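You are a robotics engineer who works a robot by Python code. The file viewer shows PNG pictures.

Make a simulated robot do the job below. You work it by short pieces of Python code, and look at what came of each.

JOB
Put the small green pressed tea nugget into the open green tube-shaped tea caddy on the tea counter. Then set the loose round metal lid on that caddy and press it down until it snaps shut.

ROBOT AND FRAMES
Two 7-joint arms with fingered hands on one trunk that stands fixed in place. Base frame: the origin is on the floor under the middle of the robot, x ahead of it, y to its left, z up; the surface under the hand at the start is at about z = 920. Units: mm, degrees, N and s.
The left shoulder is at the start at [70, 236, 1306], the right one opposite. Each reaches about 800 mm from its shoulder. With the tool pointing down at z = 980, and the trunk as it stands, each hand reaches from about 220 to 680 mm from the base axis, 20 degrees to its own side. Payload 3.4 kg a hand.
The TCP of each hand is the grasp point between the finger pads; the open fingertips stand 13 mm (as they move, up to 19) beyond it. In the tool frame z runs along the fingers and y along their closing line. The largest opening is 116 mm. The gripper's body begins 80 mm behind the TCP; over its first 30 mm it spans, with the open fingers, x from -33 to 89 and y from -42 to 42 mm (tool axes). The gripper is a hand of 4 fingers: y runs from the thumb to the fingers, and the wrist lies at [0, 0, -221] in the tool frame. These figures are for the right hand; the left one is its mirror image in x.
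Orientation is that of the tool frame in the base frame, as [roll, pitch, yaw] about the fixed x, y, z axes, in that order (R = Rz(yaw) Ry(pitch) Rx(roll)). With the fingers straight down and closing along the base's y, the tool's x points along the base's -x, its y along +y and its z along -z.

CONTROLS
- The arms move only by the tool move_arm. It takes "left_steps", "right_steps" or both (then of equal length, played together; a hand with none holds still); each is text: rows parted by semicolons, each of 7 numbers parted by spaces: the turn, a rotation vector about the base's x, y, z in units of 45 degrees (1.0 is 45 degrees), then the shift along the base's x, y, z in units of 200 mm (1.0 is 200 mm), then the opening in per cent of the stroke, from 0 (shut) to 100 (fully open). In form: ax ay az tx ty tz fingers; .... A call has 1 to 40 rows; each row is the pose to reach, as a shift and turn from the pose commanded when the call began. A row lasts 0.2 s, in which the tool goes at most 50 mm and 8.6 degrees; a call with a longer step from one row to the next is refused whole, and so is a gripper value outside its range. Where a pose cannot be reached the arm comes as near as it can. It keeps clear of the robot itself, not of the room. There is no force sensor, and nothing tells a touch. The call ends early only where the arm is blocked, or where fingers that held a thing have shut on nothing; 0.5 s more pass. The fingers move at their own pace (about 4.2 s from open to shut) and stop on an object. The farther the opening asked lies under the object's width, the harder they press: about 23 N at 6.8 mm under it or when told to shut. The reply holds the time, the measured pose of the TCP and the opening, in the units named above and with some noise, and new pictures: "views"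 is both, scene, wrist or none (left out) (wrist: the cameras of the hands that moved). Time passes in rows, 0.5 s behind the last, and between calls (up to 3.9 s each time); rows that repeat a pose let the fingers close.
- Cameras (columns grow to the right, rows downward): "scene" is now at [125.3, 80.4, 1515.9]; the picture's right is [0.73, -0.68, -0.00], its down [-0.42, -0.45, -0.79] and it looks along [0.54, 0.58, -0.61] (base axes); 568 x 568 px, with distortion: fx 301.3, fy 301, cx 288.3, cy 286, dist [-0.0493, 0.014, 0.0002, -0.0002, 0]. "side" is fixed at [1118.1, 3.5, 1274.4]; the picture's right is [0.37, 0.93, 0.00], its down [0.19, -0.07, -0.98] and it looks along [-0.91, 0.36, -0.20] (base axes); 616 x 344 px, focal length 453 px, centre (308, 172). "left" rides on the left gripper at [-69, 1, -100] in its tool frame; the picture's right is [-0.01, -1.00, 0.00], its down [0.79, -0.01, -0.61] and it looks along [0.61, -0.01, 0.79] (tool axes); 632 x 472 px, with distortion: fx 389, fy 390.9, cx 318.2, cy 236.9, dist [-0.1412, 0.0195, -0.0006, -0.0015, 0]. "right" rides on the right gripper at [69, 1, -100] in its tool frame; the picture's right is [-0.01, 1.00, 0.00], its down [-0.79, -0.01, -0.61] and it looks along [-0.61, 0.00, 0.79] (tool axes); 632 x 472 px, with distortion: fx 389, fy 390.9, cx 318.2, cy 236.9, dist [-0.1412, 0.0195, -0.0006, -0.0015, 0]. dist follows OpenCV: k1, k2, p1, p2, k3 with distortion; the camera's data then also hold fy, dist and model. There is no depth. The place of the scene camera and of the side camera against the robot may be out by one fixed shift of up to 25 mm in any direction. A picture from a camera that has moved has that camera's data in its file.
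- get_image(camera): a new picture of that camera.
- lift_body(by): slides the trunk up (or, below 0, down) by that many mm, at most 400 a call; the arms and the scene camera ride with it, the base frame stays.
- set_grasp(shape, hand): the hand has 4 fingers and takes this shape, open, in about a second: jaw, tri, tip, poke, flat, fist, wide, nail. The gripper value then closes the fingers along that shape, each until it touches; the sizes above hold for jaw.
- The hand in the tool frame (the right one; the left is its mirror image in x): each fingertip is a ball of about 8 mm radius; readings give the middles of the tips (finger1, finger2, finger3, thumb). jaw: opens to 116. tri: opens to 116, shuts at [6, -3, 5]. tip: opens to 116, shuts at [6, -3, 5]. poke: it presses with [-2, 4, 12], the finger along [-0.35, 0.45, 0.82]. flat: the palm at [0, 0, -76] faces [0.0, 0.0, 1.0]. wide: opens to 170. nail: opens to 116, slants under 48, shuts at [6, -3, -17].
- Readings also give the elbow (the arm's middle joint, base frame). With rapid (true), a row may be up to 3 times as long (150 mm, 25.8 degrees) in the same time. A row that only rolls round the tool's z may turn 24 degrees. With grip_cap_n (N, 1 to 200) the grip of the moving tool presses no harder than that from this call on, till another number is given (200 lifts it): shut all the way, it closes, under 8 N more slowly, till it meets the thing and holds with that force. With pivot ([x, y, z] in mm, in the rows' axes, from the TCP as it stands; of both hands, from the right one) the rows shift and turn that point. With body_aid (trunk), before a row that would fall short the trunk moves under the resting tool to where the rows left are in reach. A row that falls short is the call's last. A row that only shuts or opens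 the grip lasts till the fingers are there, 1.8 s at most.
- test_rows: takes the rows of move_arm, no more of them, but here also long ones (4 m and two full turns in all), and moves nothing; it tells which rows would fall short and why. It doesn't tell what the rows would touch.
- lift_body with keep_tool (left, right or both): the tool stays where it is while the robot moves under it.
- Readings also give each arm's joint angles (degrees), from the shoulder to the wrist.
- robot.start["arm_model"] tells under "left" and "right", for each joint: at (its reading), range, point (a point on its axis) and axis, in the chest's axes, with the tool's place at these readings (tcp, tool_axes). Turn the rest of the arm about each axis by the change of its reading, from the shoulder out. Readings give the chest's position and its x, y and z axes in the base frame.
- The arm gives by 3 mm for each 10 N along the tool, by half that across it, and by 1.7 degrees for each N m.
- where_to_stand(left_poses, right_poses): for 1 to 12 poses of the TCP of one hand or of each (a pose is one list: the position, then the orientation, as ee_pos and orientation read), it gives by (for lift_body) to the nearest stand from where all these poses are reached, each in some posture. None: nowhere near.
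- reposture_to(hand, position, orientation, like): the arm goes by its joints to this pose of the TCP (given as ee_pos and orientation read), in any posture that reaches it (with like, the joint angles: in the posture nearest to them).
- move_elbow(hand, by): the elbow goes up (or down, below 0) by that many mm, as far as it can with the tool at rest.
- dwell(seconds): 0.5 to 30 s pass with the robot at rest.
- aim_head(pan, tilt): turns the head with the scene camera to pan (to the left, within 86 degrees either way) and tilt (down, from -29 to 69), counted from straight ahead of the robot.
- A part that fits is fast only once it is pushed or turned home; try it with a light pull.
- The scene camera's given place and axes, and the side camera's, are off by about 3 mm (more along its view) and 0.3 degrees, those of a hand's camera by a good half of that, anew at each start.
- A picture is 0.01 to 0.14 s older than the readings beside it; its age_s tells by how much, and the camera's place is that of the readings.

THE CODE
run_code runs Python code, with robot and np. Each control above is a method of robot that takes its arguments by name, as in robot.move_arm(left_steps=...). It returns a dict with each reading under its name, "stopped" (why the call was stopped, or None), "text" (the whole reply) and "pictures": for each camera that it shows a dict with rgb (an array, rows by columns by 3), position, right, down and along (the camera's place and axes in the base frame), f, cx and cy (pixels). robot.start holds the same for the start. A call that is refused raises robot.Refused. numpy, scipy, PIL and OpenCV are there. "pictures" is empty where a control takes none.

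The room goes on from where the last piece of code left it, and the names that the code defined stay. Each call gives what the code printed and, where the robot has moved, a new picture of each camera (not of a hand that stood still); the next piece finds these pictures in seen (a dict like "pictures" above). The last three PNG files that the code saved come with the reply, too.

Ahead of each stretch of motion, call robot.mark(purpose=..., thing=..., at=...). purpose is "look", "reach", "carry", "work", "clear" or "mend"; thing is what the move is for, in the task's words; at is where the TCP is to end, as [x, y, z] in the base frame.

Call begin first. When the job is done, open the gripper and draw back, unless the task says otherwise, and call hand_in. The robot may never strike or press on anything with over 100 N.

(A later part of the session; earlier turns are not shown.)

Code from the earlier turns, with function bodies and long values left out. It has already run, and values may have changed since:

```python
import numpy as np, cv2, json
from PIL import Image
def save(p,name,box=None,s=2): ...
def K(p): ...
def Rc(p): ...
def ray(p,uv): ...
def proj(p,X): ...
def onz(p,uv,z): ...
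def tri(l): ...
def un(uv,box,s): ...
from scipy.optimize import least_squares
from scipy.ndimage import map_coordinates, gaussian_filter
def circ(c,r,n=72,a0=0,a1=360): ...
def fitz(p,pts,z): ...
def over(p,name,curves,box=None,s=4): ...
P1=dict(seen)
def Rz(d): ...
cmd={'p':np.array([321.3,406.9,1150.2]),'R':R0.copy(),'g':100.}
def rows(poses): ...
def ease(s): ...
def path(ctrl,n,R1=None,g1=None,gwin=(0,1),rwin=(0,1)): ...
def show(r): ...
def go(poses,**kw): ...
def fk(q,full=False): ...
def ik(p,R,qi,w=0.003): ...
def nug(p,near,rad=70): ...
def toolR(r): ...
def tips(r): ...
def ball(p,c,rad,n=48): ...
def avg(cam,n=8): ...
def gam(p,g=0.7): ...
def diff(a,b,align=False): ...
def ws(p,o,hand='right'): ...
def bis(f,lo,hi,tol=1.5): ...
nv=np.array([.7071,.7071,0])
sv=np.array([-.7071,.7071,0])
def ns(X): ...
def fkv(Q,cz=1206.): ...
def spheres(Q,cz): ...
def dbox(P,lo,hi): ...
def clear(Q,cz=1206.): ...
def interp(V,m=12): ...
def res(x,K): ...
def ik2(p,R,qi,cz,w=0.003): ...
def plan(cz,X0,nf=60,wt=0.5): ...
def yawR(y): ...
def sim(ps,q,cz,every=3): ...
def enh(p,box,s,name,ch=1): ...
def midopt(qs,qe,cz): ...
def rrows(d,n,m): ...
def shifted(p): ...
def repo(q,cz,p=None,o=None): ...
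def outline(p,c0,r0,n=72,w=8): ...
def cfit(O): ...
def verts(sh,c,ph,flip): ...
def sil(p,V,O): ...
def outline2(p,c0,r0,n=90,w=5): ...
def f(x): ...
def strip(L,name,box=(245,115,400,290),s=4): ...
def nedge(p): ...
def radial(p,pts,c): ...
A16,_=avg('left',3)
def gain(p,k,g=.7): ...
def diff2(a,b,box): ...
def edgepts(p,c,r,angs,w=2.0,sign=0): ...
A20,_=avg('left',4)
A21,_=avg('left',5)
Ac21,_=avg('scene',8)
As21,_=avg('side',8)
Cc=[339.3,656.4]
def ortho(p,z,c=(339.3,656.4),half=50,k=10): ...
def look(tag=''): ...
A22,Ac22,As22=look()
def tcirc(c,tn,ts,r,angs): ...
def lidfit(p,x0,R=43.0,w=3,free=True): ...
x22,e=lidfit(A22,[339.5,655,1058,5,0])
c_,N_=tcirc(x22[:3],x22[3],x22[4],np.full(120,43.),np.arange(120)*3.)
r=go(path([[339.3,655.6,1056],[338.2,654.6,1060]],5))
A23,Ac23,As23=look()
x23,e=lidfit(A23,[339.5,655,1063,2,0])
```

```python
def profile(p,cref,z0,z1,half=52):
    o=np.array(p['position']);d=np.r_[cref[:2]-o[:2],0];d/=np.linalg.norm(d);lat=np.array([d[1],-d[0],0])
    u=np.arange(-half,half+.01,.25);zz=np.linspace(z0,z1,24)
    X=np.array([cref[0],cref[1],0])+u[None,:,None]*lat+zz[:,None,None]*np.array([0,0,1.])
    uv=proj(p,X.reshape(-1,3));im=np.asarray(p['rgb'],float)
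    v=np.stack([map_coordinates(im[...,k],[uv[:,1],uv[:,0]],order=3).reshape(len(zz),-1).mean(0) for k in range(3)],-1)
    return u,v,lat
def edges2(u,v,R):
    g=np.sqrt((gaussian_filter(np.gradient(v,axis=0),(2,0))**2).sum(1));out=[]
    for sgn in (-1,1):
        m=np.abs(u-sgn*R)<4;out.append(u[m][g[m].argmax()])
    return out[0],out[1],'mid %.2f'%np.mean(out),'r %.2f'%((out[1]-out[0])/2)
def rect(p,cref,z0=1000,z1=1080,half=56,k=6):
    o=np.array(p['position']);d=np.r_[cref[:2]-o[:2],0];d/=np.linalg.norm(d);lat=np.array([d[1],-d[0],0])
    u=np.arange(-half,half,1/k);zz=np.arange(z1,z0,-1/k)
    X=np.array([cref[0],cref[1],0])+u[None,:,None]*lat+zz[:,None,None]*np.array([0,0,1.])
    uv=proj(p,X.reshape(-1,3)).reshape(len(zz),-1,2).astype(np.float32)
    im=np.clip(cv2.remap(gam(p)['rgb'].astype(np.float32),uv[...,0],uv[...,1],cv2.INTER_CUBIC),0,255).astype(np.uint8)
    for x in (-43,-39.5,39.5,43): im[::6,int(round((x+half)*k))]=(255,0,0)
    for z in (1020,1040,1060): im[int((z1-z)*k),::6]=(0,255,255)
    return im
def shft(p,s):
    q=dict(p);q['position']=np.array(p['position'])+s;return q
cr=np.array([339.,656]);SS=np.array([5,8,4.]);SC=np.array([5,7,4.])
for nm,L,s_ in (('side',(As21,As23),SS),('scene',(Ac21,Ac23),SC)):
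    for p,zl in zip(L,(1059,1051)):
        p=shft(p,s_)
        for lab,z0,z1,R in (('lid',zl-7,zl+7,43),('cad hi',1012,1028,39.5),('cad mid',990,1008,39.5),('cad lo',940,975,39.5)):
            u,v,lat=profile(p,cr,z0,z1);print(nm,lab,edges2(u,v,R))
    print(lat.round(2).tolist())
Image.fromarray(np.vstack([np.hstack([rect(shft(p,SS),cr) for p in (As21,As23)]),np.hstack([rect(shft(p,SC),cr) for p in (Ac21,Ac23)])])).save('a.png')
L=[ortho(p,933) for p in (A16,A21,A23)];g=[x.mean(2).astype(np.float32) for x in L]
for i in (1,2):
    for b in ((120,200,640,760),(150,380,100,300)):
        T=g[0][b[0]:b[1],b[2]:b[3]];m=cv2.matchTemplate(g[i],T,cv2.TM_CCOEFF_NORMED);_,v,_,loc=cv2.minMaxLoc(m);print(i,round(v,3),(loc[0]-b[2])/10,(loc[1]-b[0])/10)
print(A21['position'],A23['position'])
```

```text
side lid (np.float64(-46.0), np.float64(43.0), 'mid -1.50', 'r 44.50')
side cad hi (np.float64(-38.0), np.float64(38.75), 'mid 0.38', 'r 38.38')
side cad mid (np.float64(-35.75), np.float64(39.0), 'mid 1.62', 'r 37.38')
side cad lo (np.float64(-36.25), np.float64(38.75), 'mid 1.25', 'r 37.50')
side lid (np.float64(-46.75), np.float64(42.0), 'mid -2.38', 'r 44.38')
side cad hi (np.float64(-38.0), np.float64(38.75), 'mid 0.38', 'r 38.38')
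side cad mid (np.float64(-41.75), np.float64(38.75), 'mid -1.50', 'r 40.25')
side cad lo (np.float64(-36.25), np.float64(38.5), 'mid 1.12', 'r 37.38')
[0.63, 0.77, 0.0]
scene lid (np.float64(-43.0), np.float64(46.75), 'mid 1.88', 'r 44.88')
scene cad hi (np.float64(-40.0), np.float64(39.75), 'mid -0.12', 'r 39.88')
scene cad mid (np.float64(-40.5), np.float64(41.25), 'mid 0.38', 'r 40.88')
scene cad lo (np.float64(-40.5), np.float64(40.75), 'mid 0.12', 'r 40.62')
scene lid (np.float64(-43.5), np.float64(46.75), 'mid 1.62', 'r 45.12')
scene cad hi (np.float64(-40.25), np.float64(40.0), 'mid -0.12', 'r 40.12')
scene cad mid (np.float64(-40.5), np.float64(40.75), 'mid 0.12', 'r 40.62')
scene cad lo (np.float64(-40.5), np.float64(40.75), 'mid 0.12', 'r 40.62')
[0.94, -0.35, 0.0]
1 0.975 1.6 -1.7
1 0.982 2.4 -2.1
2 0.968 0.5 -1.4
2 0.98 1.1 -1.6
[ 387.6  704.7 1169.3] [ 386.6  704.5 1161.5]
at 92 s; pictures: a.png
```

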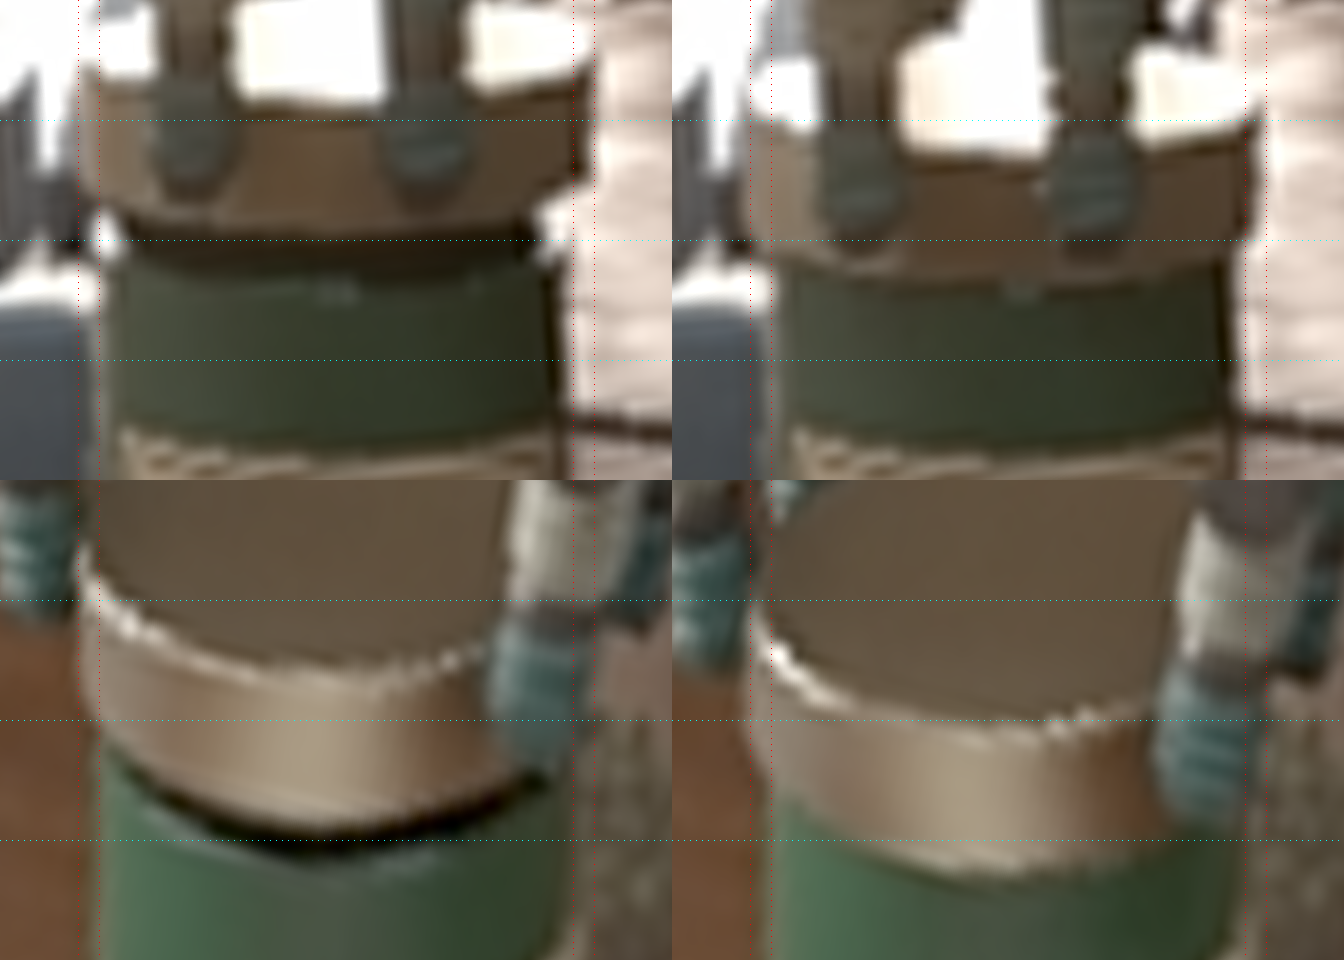

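```python
robot.mark(purpose="carry",thing="loose round metal lid",at=[338.2,654.6,1052])
r=go(path([[338.2,654.6,1052]],5))
A24,Ac24,As24=look();r24=r
x24,e=lidfit(A24,[339.5,655,r['left_ee_pos'][2]+3.5,0,0]);print('now',x24,e)
def both(*prs,name='b.png'):
    Image.fromarray(np.vstack([np.hstack([rect(shft(s,SS),cr) for s,c in prs]),np.hstack([rect(shft(c,SC),cr) for s,c in prs])])).save(name)
both((As23,Ac23),(As24,Ac24))
```

```text
stopped None t 93.3
  left_ee_pos [339.2, 655.1, 1053.4]
  left_orientation [-179.8, -0.1, -135.1]
  left_opening 71.0
  left_fingertips [[-19.7, 43.8, 4.5], [19.0, 43.2, 5.2], [19.3, -43.1, 5.4], [-18.8, -43.9, 4.4]]
  left_joint angles [71.7, 95.9, -61.2, 72.5, 88.7, -100.5, 111.9]
  left_elbow [72.6, 512.3, 1219.6]
  chest position [3.3, -0.2, 1205.2]
  cmd [ 338.2  654.6 1052. ] err [1.  0.5 1.4]
now [ 338.7  654.9 1056.1   -0.5    0.4] 0.34
at 93 s; pictures: scene, left, side, c.png, b.png
```

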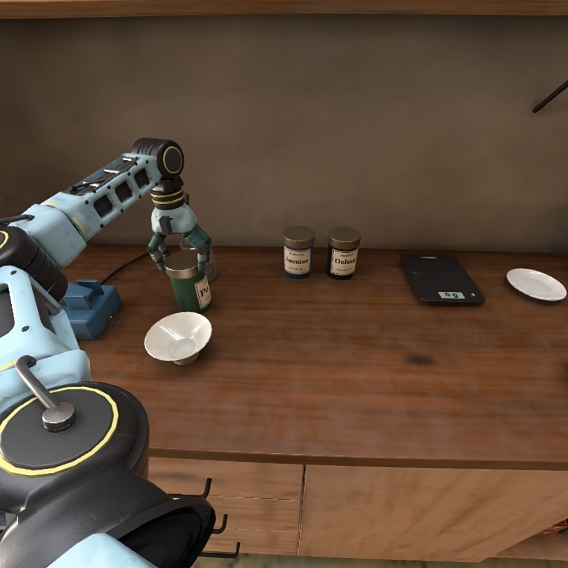

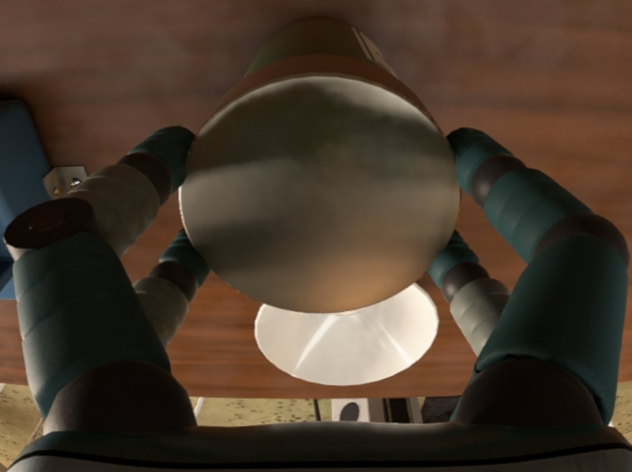

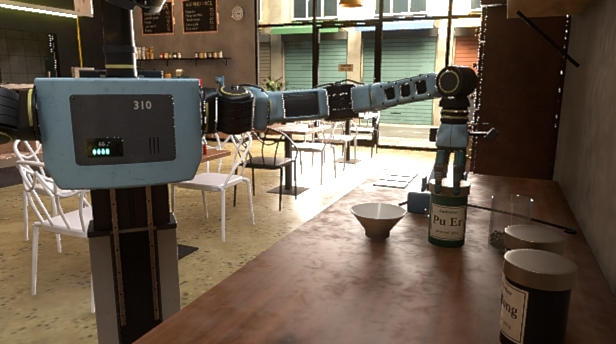

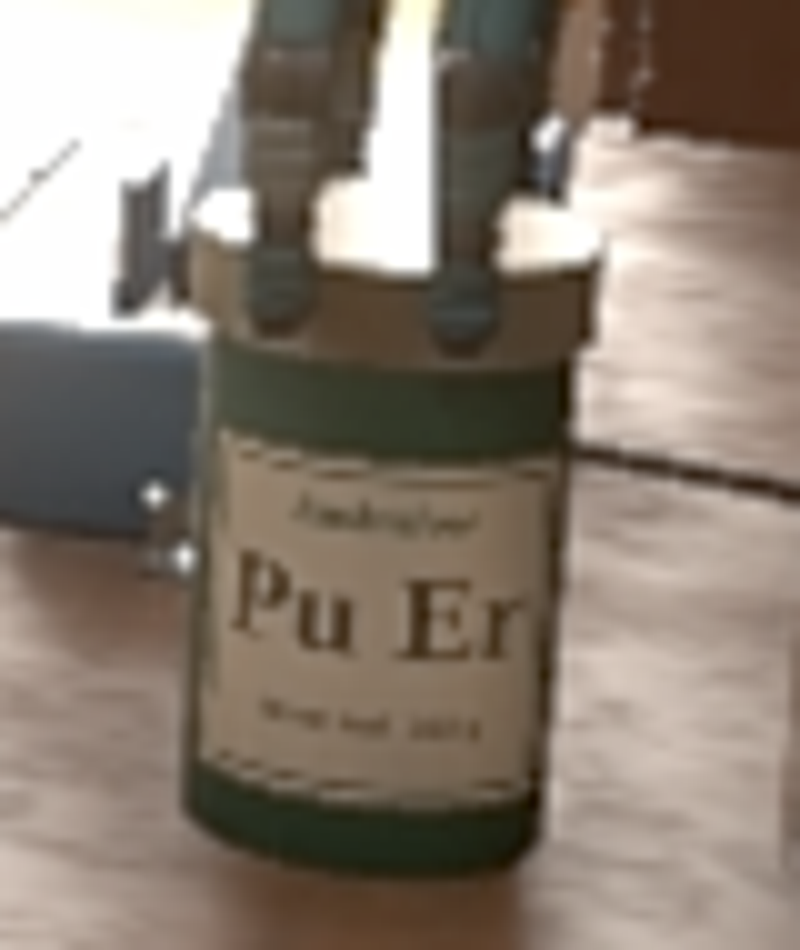

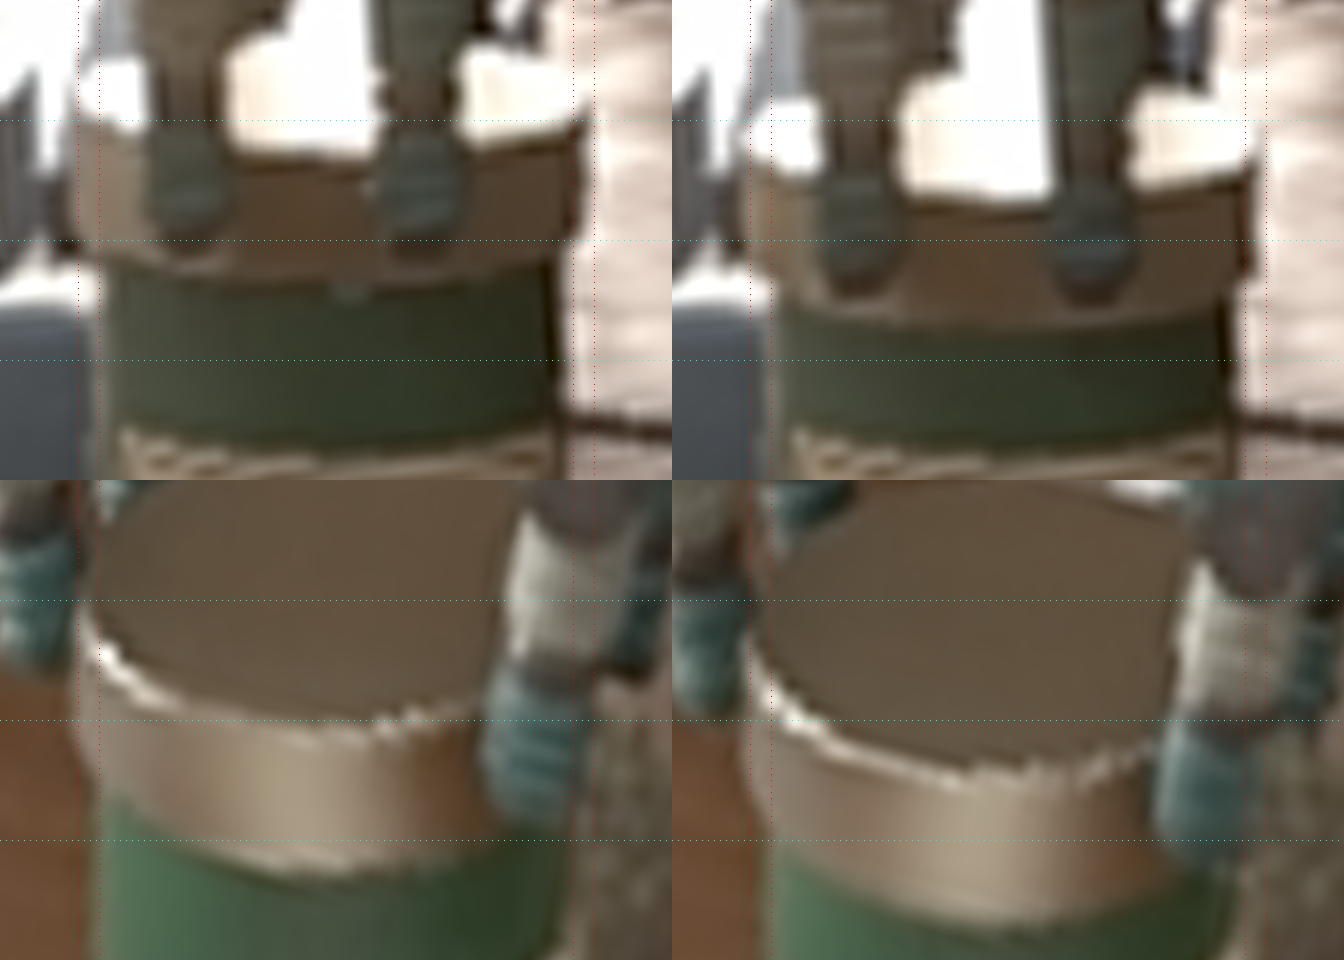

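```python
robot.mark(purpose="work",thing="loose round metal lid",at=[338.5,654.9,1040])
r=go(path([[338.2,654.6,1042],[338.8,655.2,1035]],7))
A25,Ac25,As25=look();r25=r
x25,e=lidfit(A25,[339.5,655,r['left_ee_pos'][2]+4.5,0,0]);print('now',x25,e)
both((As24,Ac24),(As25,Ac25))
```

```text
stopped None t 95.3
  left_ee_pos [338.3, 653.6, 1040.3]
  left_orientation [-179.9, 0.2, -135.1]
  left_opening 70.9
  left_fingertips [[-19.7, 43.8, 4.5], [19.0, 43.2, 5.2], [19.3, -43.1, 5.4], [-18.8, -43.9, 4.4]]
  left_joint angles [70.4, 96.3, -62.9, 72.8, 89.8, -97.5, 111.9]
  left_elbow [70.5, 510.1, 1220.9]
  chest position [2.8, 0.9, 1205.6]
  cmd [ 338.8  655.2 1035. ] err [-0.5 -1.6  5.3]
now [ 339.5  654.8 1043.7   -1.    -0.1] 0.36
at 95 s; pictures: scene, left, side, c.png, b.png
```

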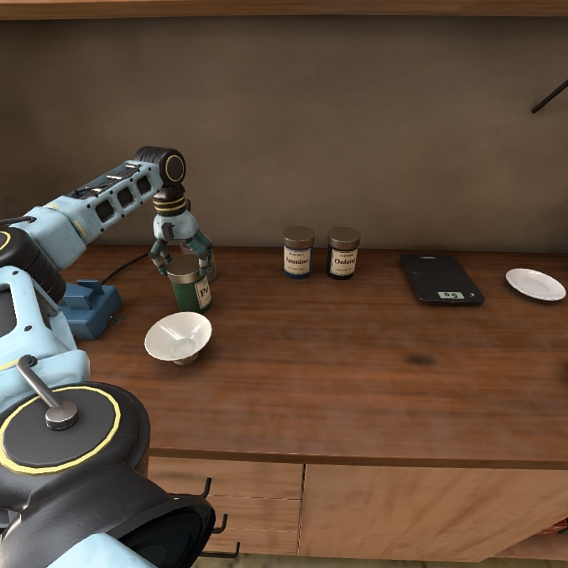

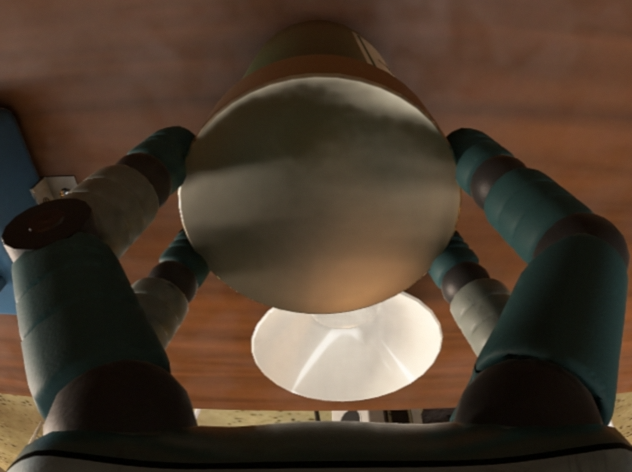

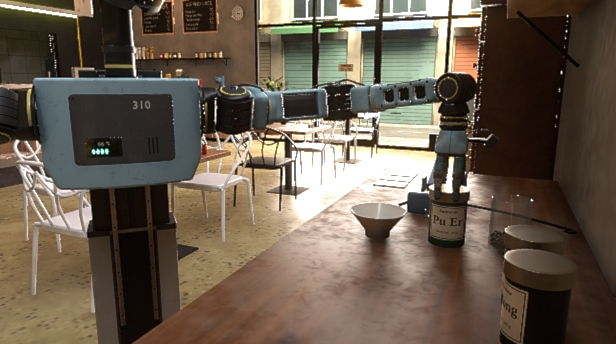

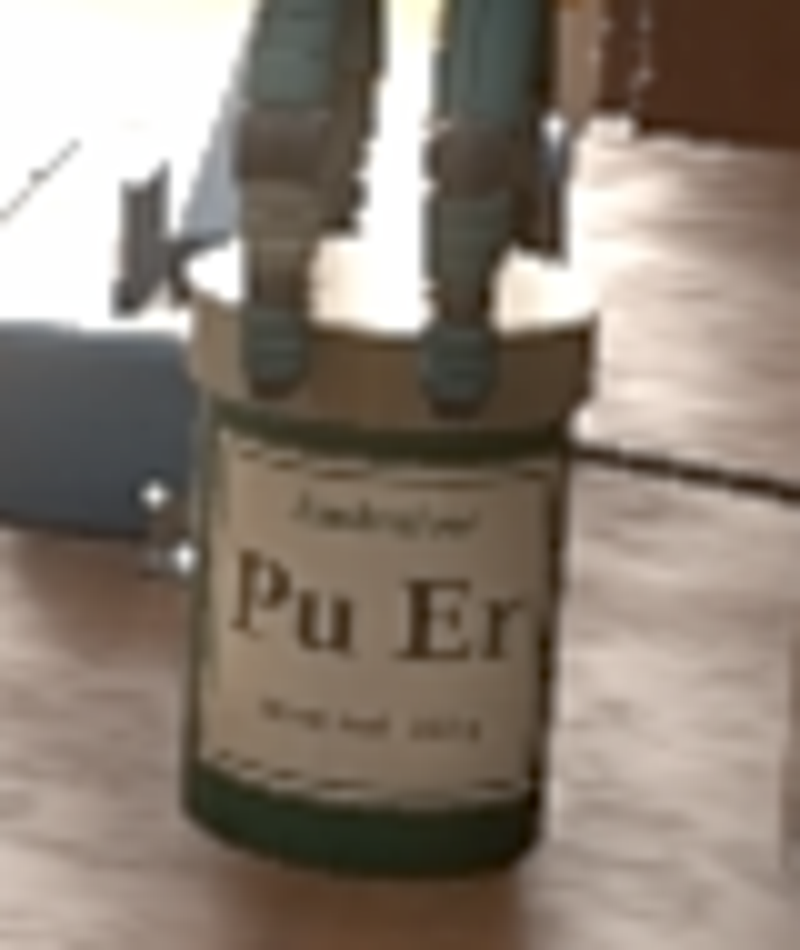

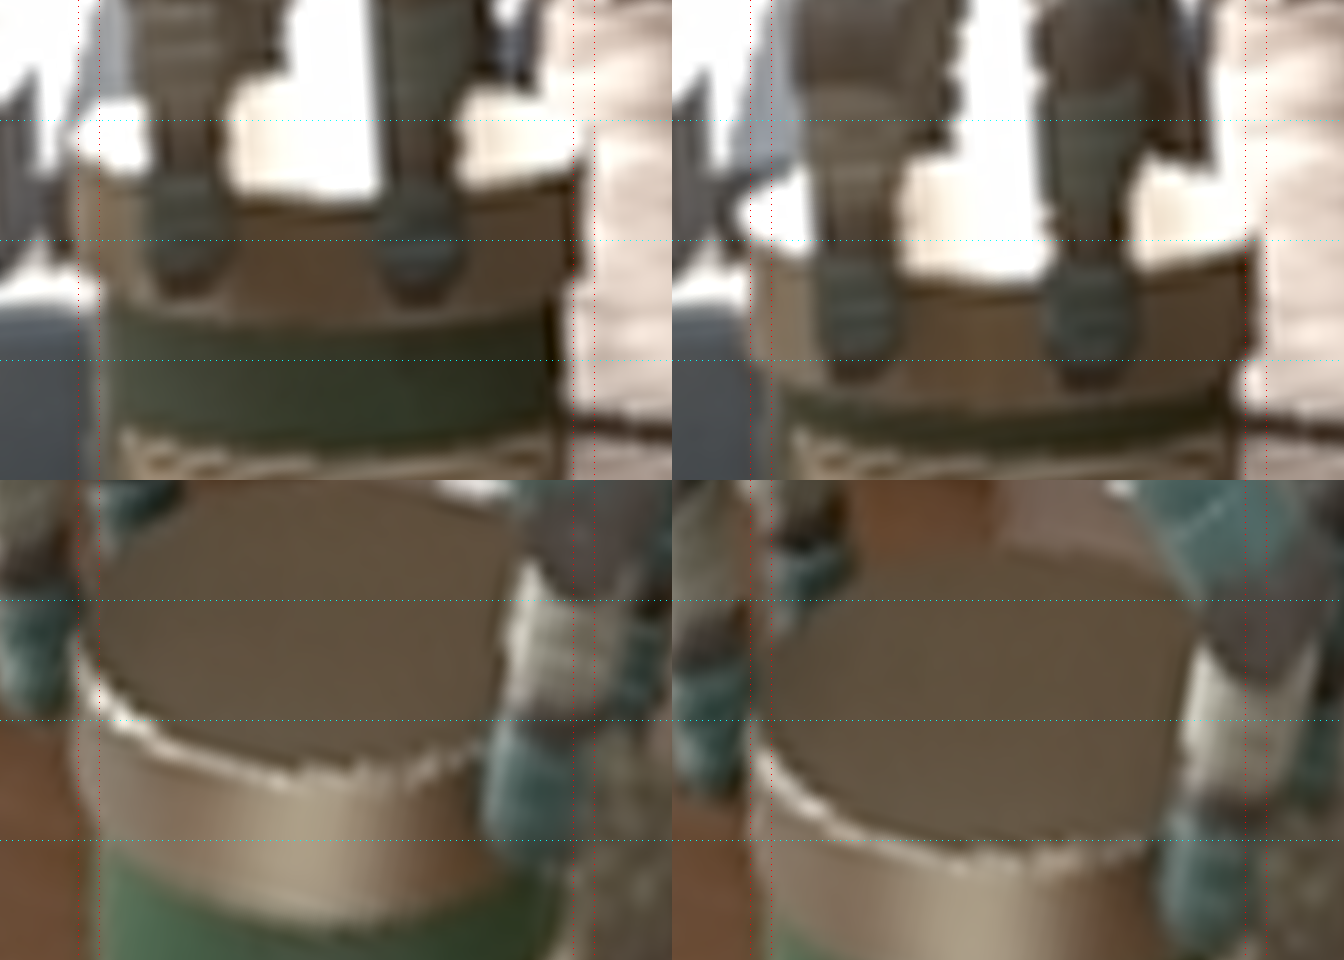

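```python
robot.mark(purpose="work",thing="loose round metal lid",at=[338.5,654.9,1039])
r=go(path([[339.3,655.8,1028.5]],4))
A26,Ac26,As26=look();r26=r
x26,e=lidfit(A26,[339.5,655,1043.5,0,0]);print('now',x26,e)
both((As25,Ac25),(As26,Ac26))
```

```text
stopped None t 96.3
  left_ee_pos [337.0, 654.2, 1038.1]
  left_orientation [-179.9, 0.3, -135.1]
  left_opening 71.0
  left_fingertips [[-19.7, 43.8, 4.5], [19.3, 44.3, 5.1], [19.3, -43.1, 5.4], [-18.8, -43.9, 4.4]]
  left_joint angles [70.1, 96.1, -63.1, 72.5, 89.9, -97.1, 111.9]
  left_elbow [70.4, 513.5, 1220.3]
  chest position [1.3, -1.0, 1206.6]
  cmd [ 339.3  655.8 1028.5] err [-2.3 -1.6  9.6]
now [ 339.5  655.7 1042.4   -0.8   -0.2] 0.36
at 96 s; pictures: scene, side, c.png, b.png
```

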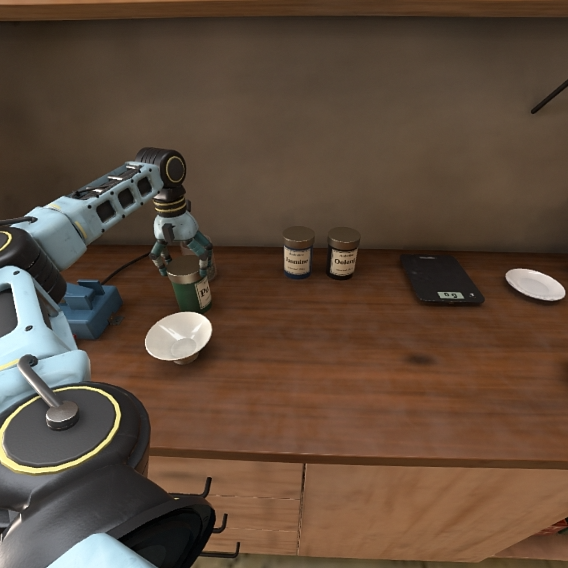

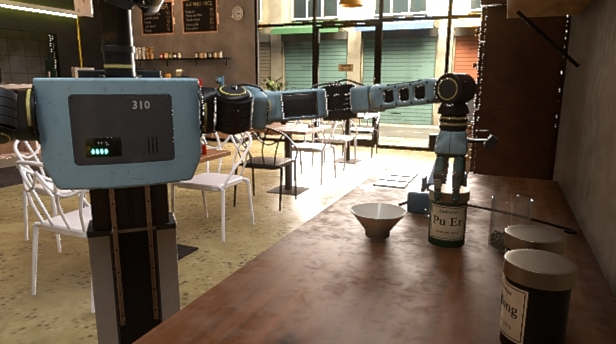

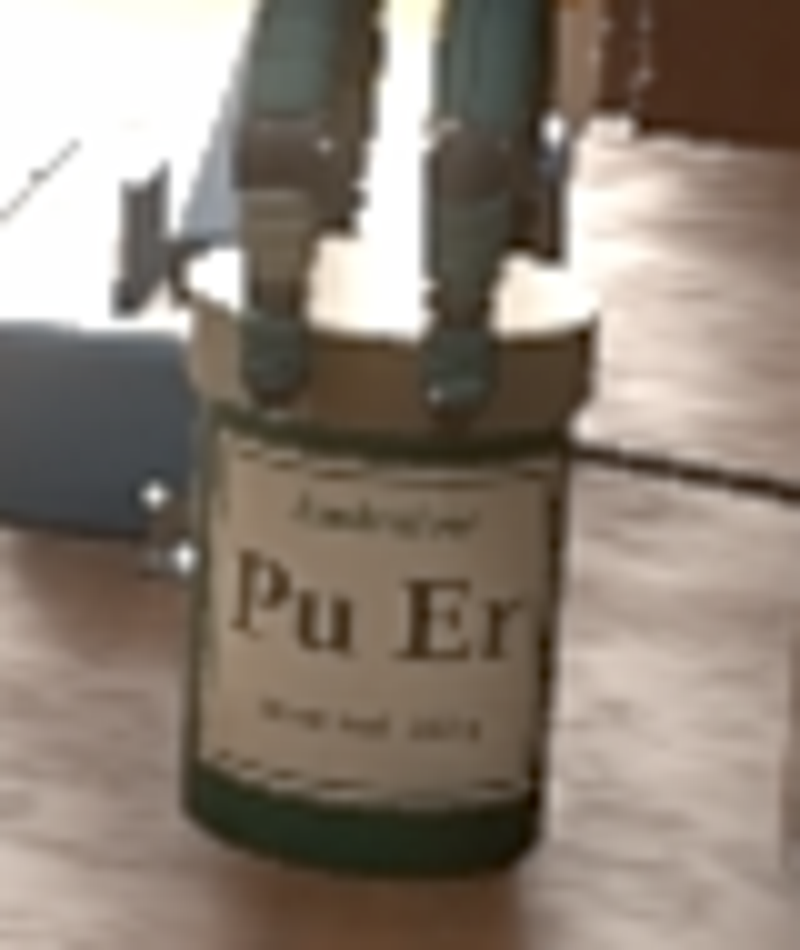

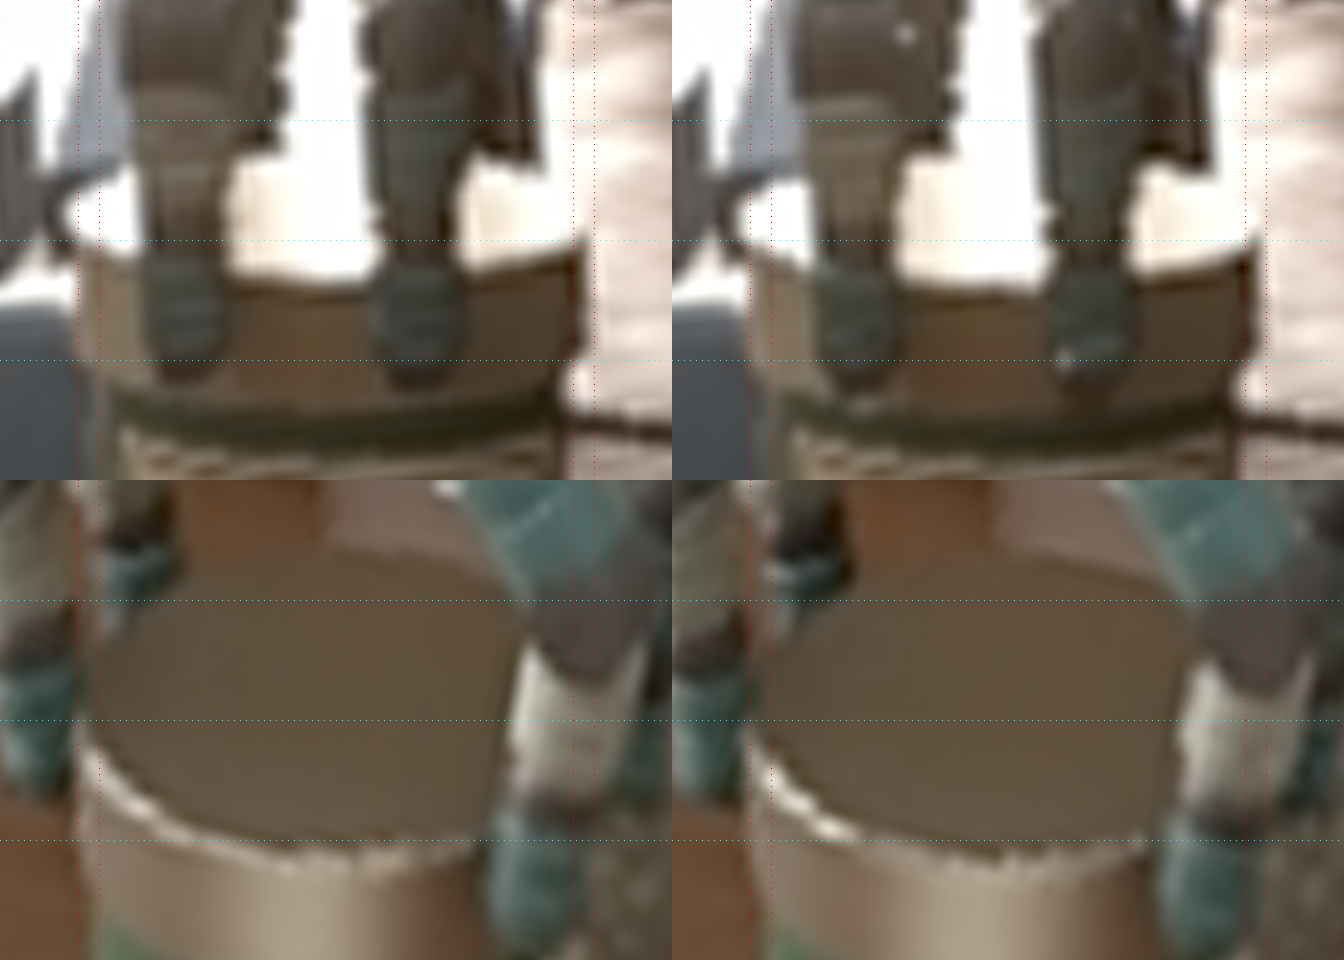

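```python
robot.mark(purpose="work",thing="loose round metal lid",at=[338.2,654.6,1045])
r=go(path([[338.2,654.6,1039],[338.2,654.6,1045]],5))
A27,Ac27,As27=look();r27=r
x27,e=lidfit(A27,[339.5,655,1049,0,0]);print('now',x27,e)
both((As26,Ac26),(As27,Ac27))
strip([As26,As27],'c.png',box=(415,160,485,255),s=10)
```

```text
stopped None t 97.9
  left_ee_pos [339.2, 654.3, 1044.3]
  left_orientation [-179.9, 0.0, -135.1]
  left_opening 71.1
  left_fingertips [[-19.7, 43.8, 4.5], [19.3, 44.3, 5.1], [19.3, -43.1, 5.4], [-18.8, -43.9, 4.4]]
  left_joint angles [70.6, 96.2, -61.9, 72.9, 89.5, -98.9, 112.1]
  left_elbow [71.2, 508.8, 1219.6]
  chest position [1.5, 0.8, 1204.9]
  cmd [ 338.2  654.6 1045. ] err [ 1.  -0.3 -0.7]
now [ 341.1  654.6 1047.7   -0.8    0. ] 0.35
at 98 s; pictures: scene, left, side, b.png, c.png
```

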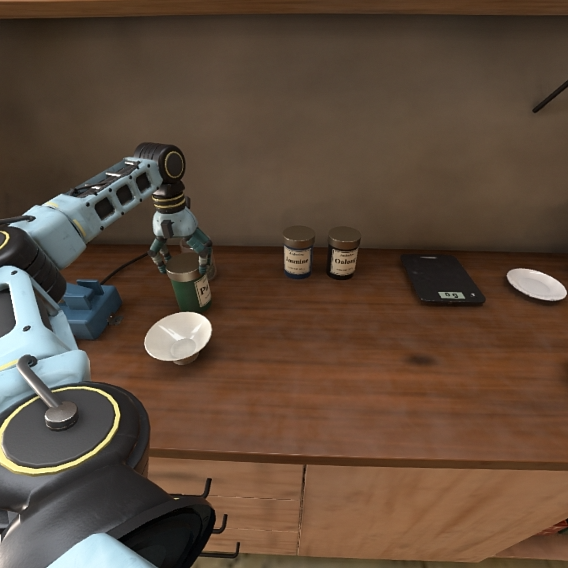

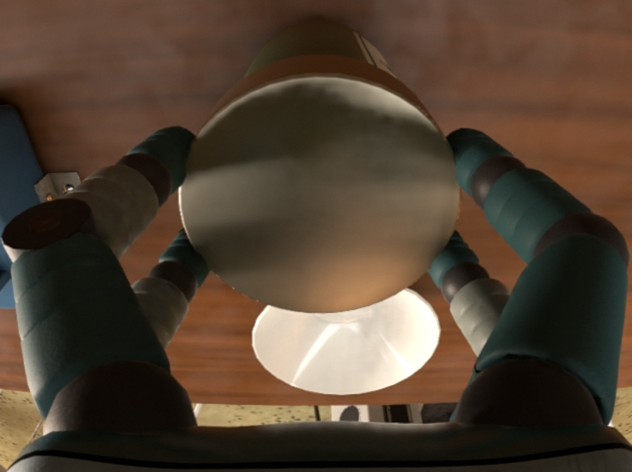

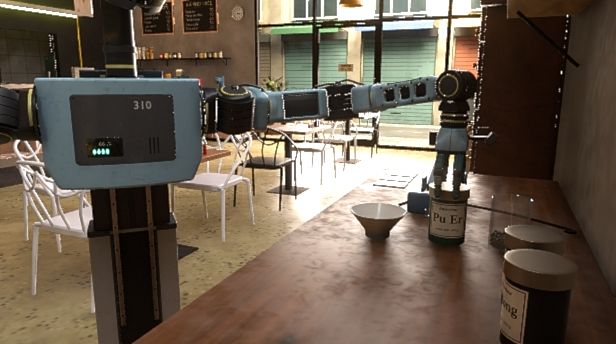

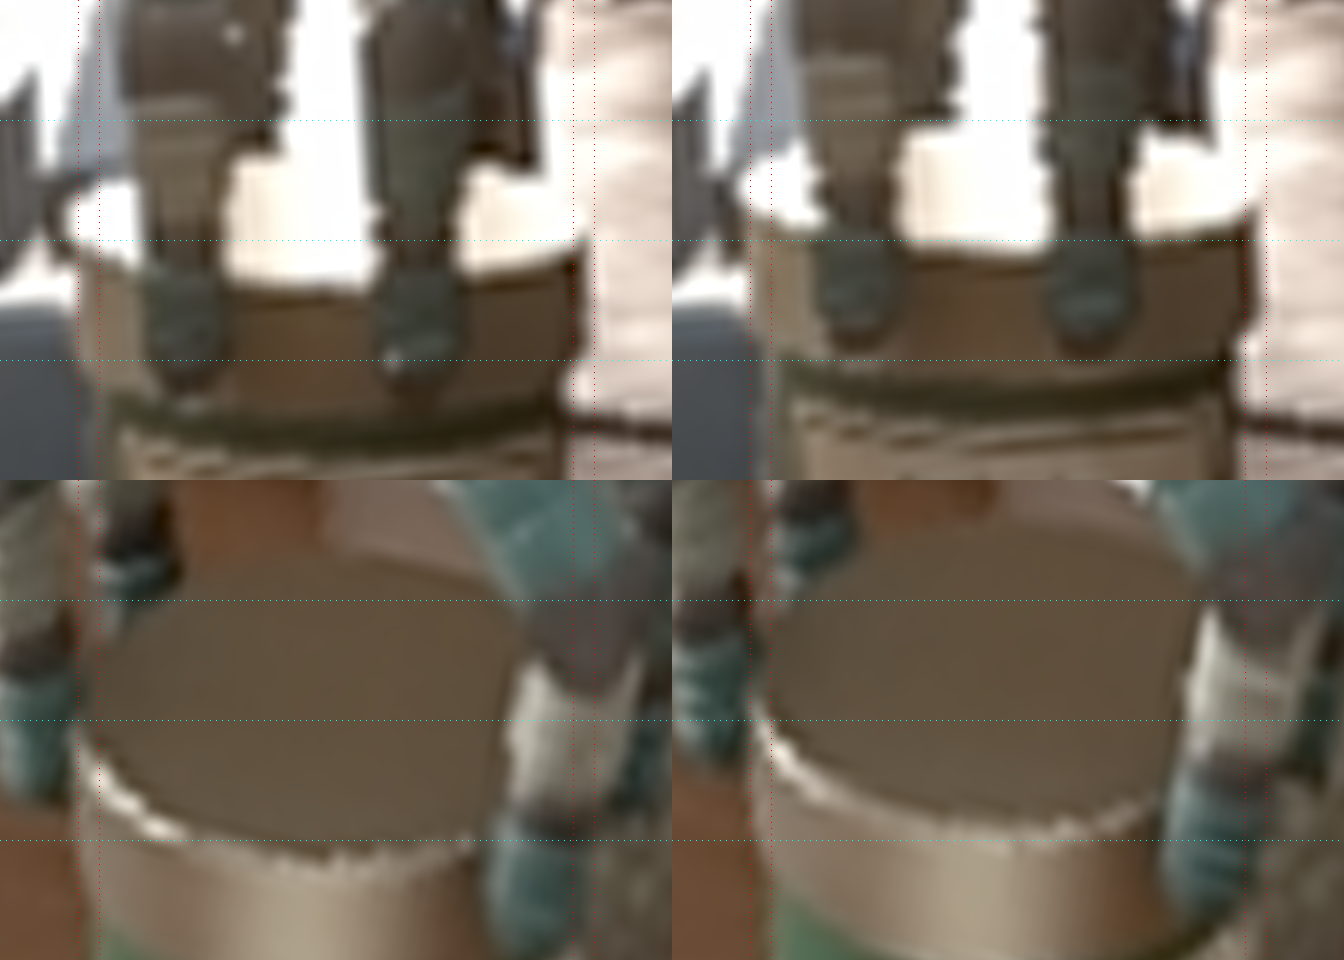

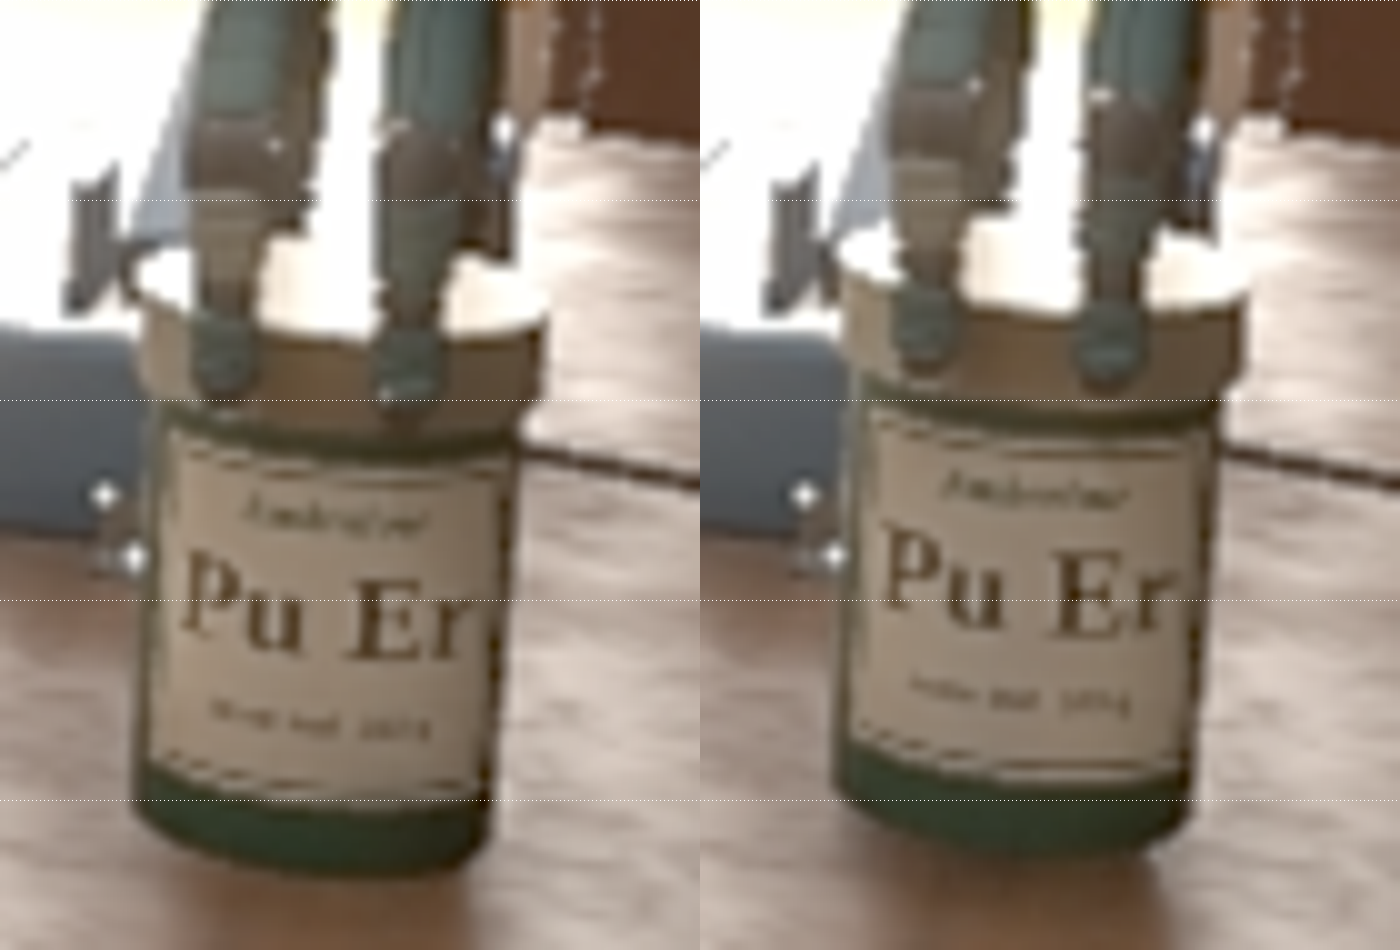

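```python
robot.mark(purpose="carry",thing="green tube-shaped tea caddy",at=[338.2,654.6,1038])
r=go(path([[338.2,654.6,1038]],3))
robot.mark(purpose="clear",thing="loose round metal lid",at=[370,530,1140])
r=go([(cmd['p'],cmd['R'],88)])
if r['left_opening']>90:
    pp=path([[338.2,654.6,1110],[345,630,1135],[370,530,1140]],10,g1=100)
    t=robot.test_rows(left_steps=rows(pp));print(t['text'])
    r=go(pp)
    A28,Ac28,As28=look()
    strip([P1['side'],As28],'c.png',box=(340,130,600,344),s=3)
    strip([P1['scene'],Ac28],'b.png',box=(130,215,380,380),s=3)
```

```text
stopped None t 98.8
  left_ee_pos [337.5, 654.9, 1039.3]
  left_orientation [-179.9, 0.0, -135.2]
  left_opening 71.1
  left_fingertips [[-19.7, 43.8, 4.5], [19.3, 44.3, 5.1], [19.3, -43.1, 5.4], [-18.8, -43.9, 4.4]]
  left_joint angles [70.0, 96.5, -62.6, 73.3, 90.1, -97.6, 112.2]
  left_elbow [69.8, 511.9, 1221.4]
  chest position [1.4, 0.4, 1205.0]
  cmd [ 338.2  654.6 1038. ] err [-0.7  0.3  1.3]
stopped None t 100.1
  left_ee_pos [338.5, 653.9, 1037.5]
  left_orientation [-179.7, 0.1, -135.1]
  left_opening 103.2
  left_fingertips [[-19.5, 59.3, 4.9], [19.0, 59.2, 4.5], [18.6, -58.4, 4.7], [-17.8, -59.3, 5.2]]
  left_joint angles [70.0, 96.5, -62.7, 73.2, 90.1, -97.6, 112.1]
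  left_elbow [69.8, 511.9, 1221.4]
  chest position [1.3, 0.4, 1204.9]
  cmd [ 338.2  654.6 1038. ] err [ 0.3 -0.7 -0.5]
every row is in reach
left fingertips at the last pose, as now bent (base frame): [[342.0, 585.0, 1135.0], [315.0, 558.0, 1135.0], [398.0, 475.0, 1135.0], [425.0, 501.0, 1135.0]]
stopped None t 103.0
  left_ee_pos [370.2, 528.3, 1141.4]
  left_orientation [179.8, -0.1, -135.0]
  left_opening 114.6
  left_fingertips [[-19.3, 65.9, 4.2], [19.1, 65.5, 3.5], [19.5, -66.1, 5.4], [-18.2, -65.7, 3.8]]
  left_joint angles [18.7, 98.3, 1.8, 91.0, 98.7, -110.3, 136.2]
  left_elbow [81.3, 507.5, 1254.3]
  chest position [2.9, -0.8, 1206.8]
  cmd [ 370.  530. 1140.] err [ 0.2 -1.7  1.4]
at 103 s; pictures: scene, left, side, c.png, b.png
```

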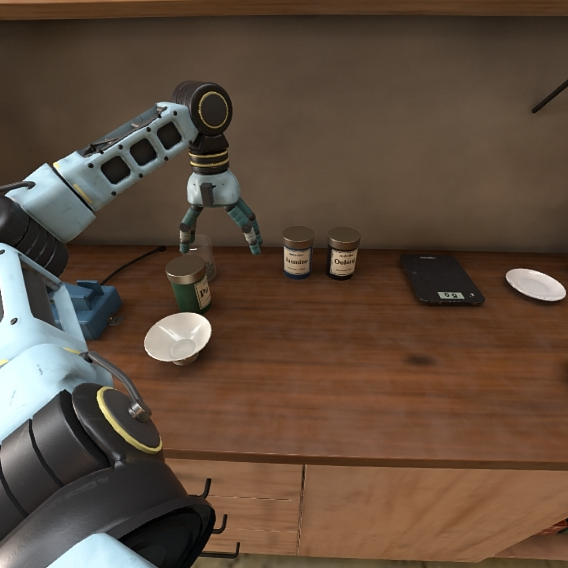

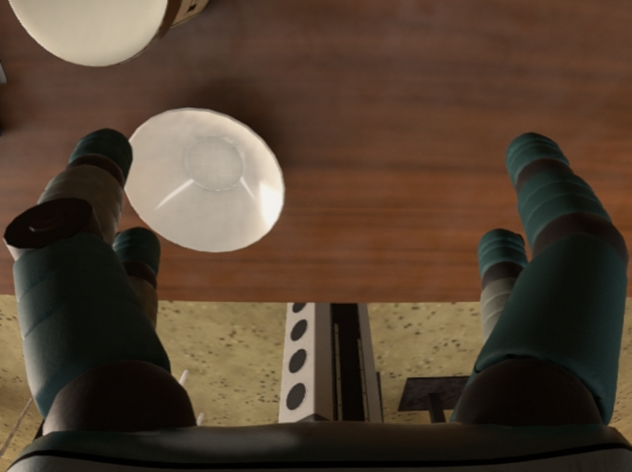

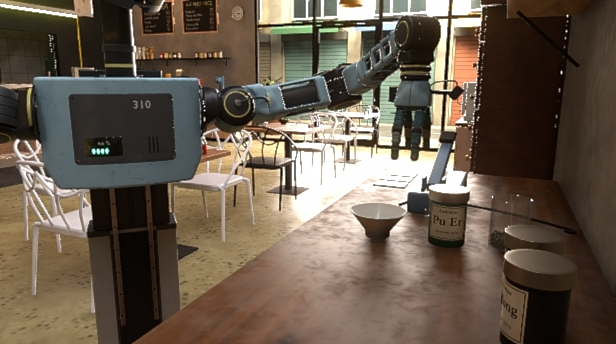

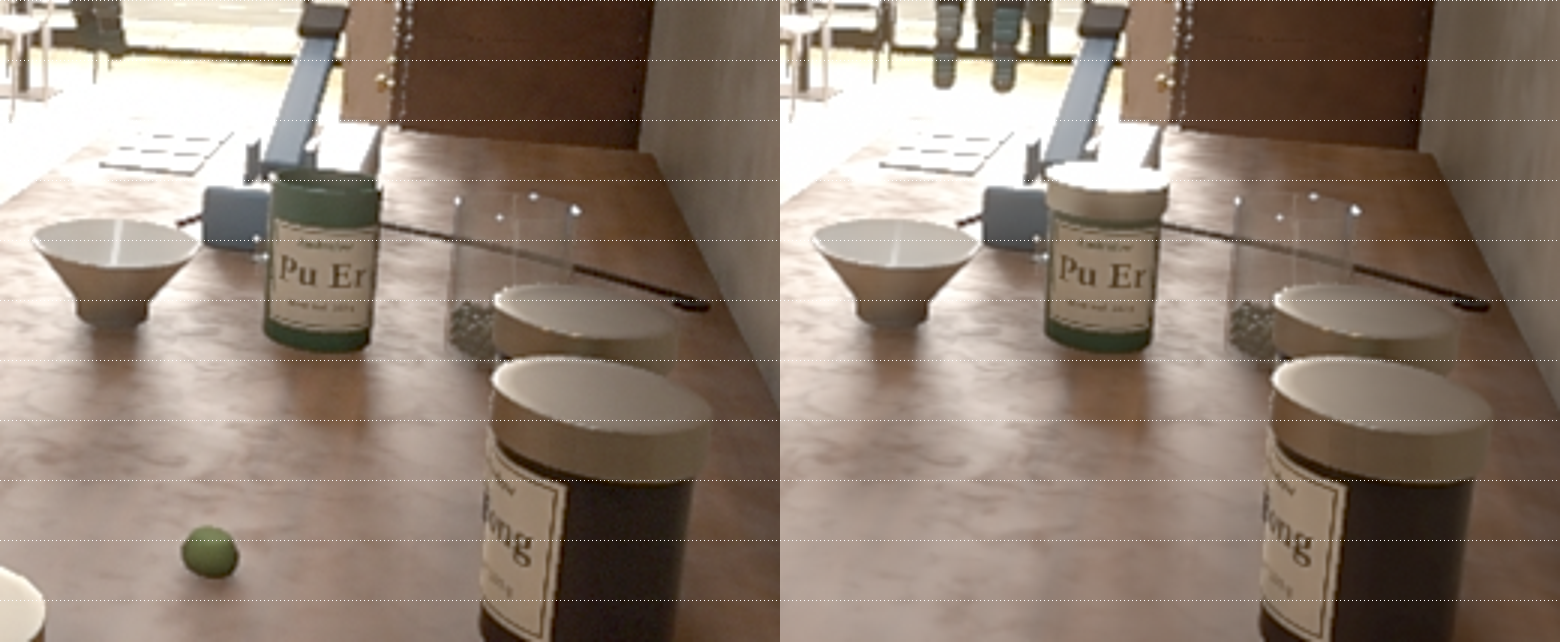

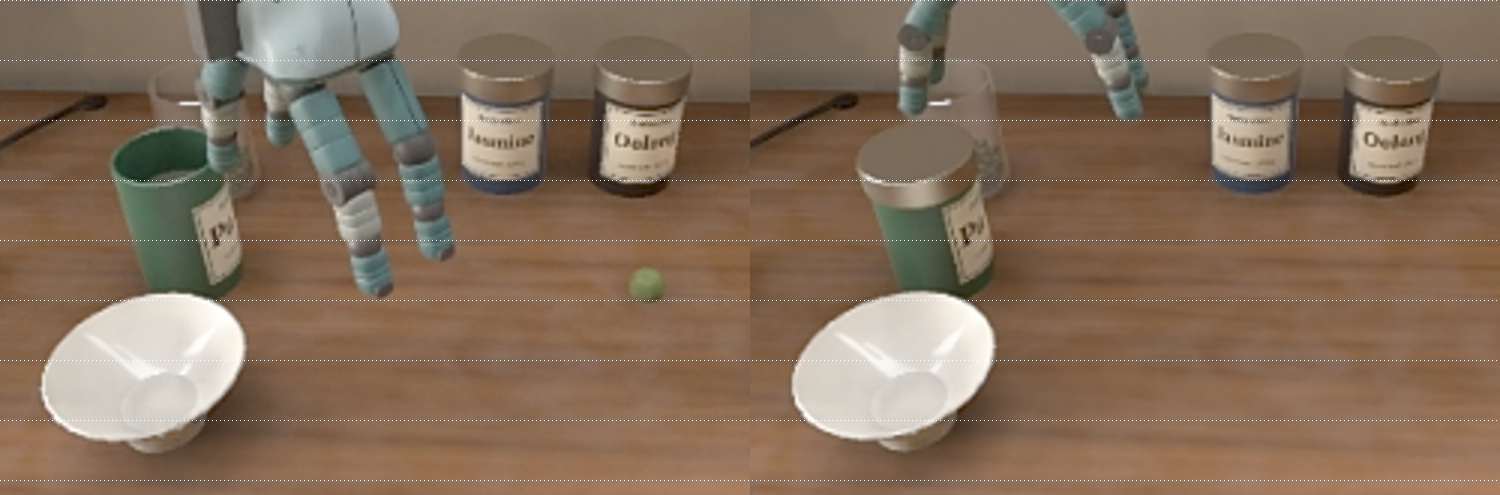

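Request:
hand_in()

```text
Handed in.
```

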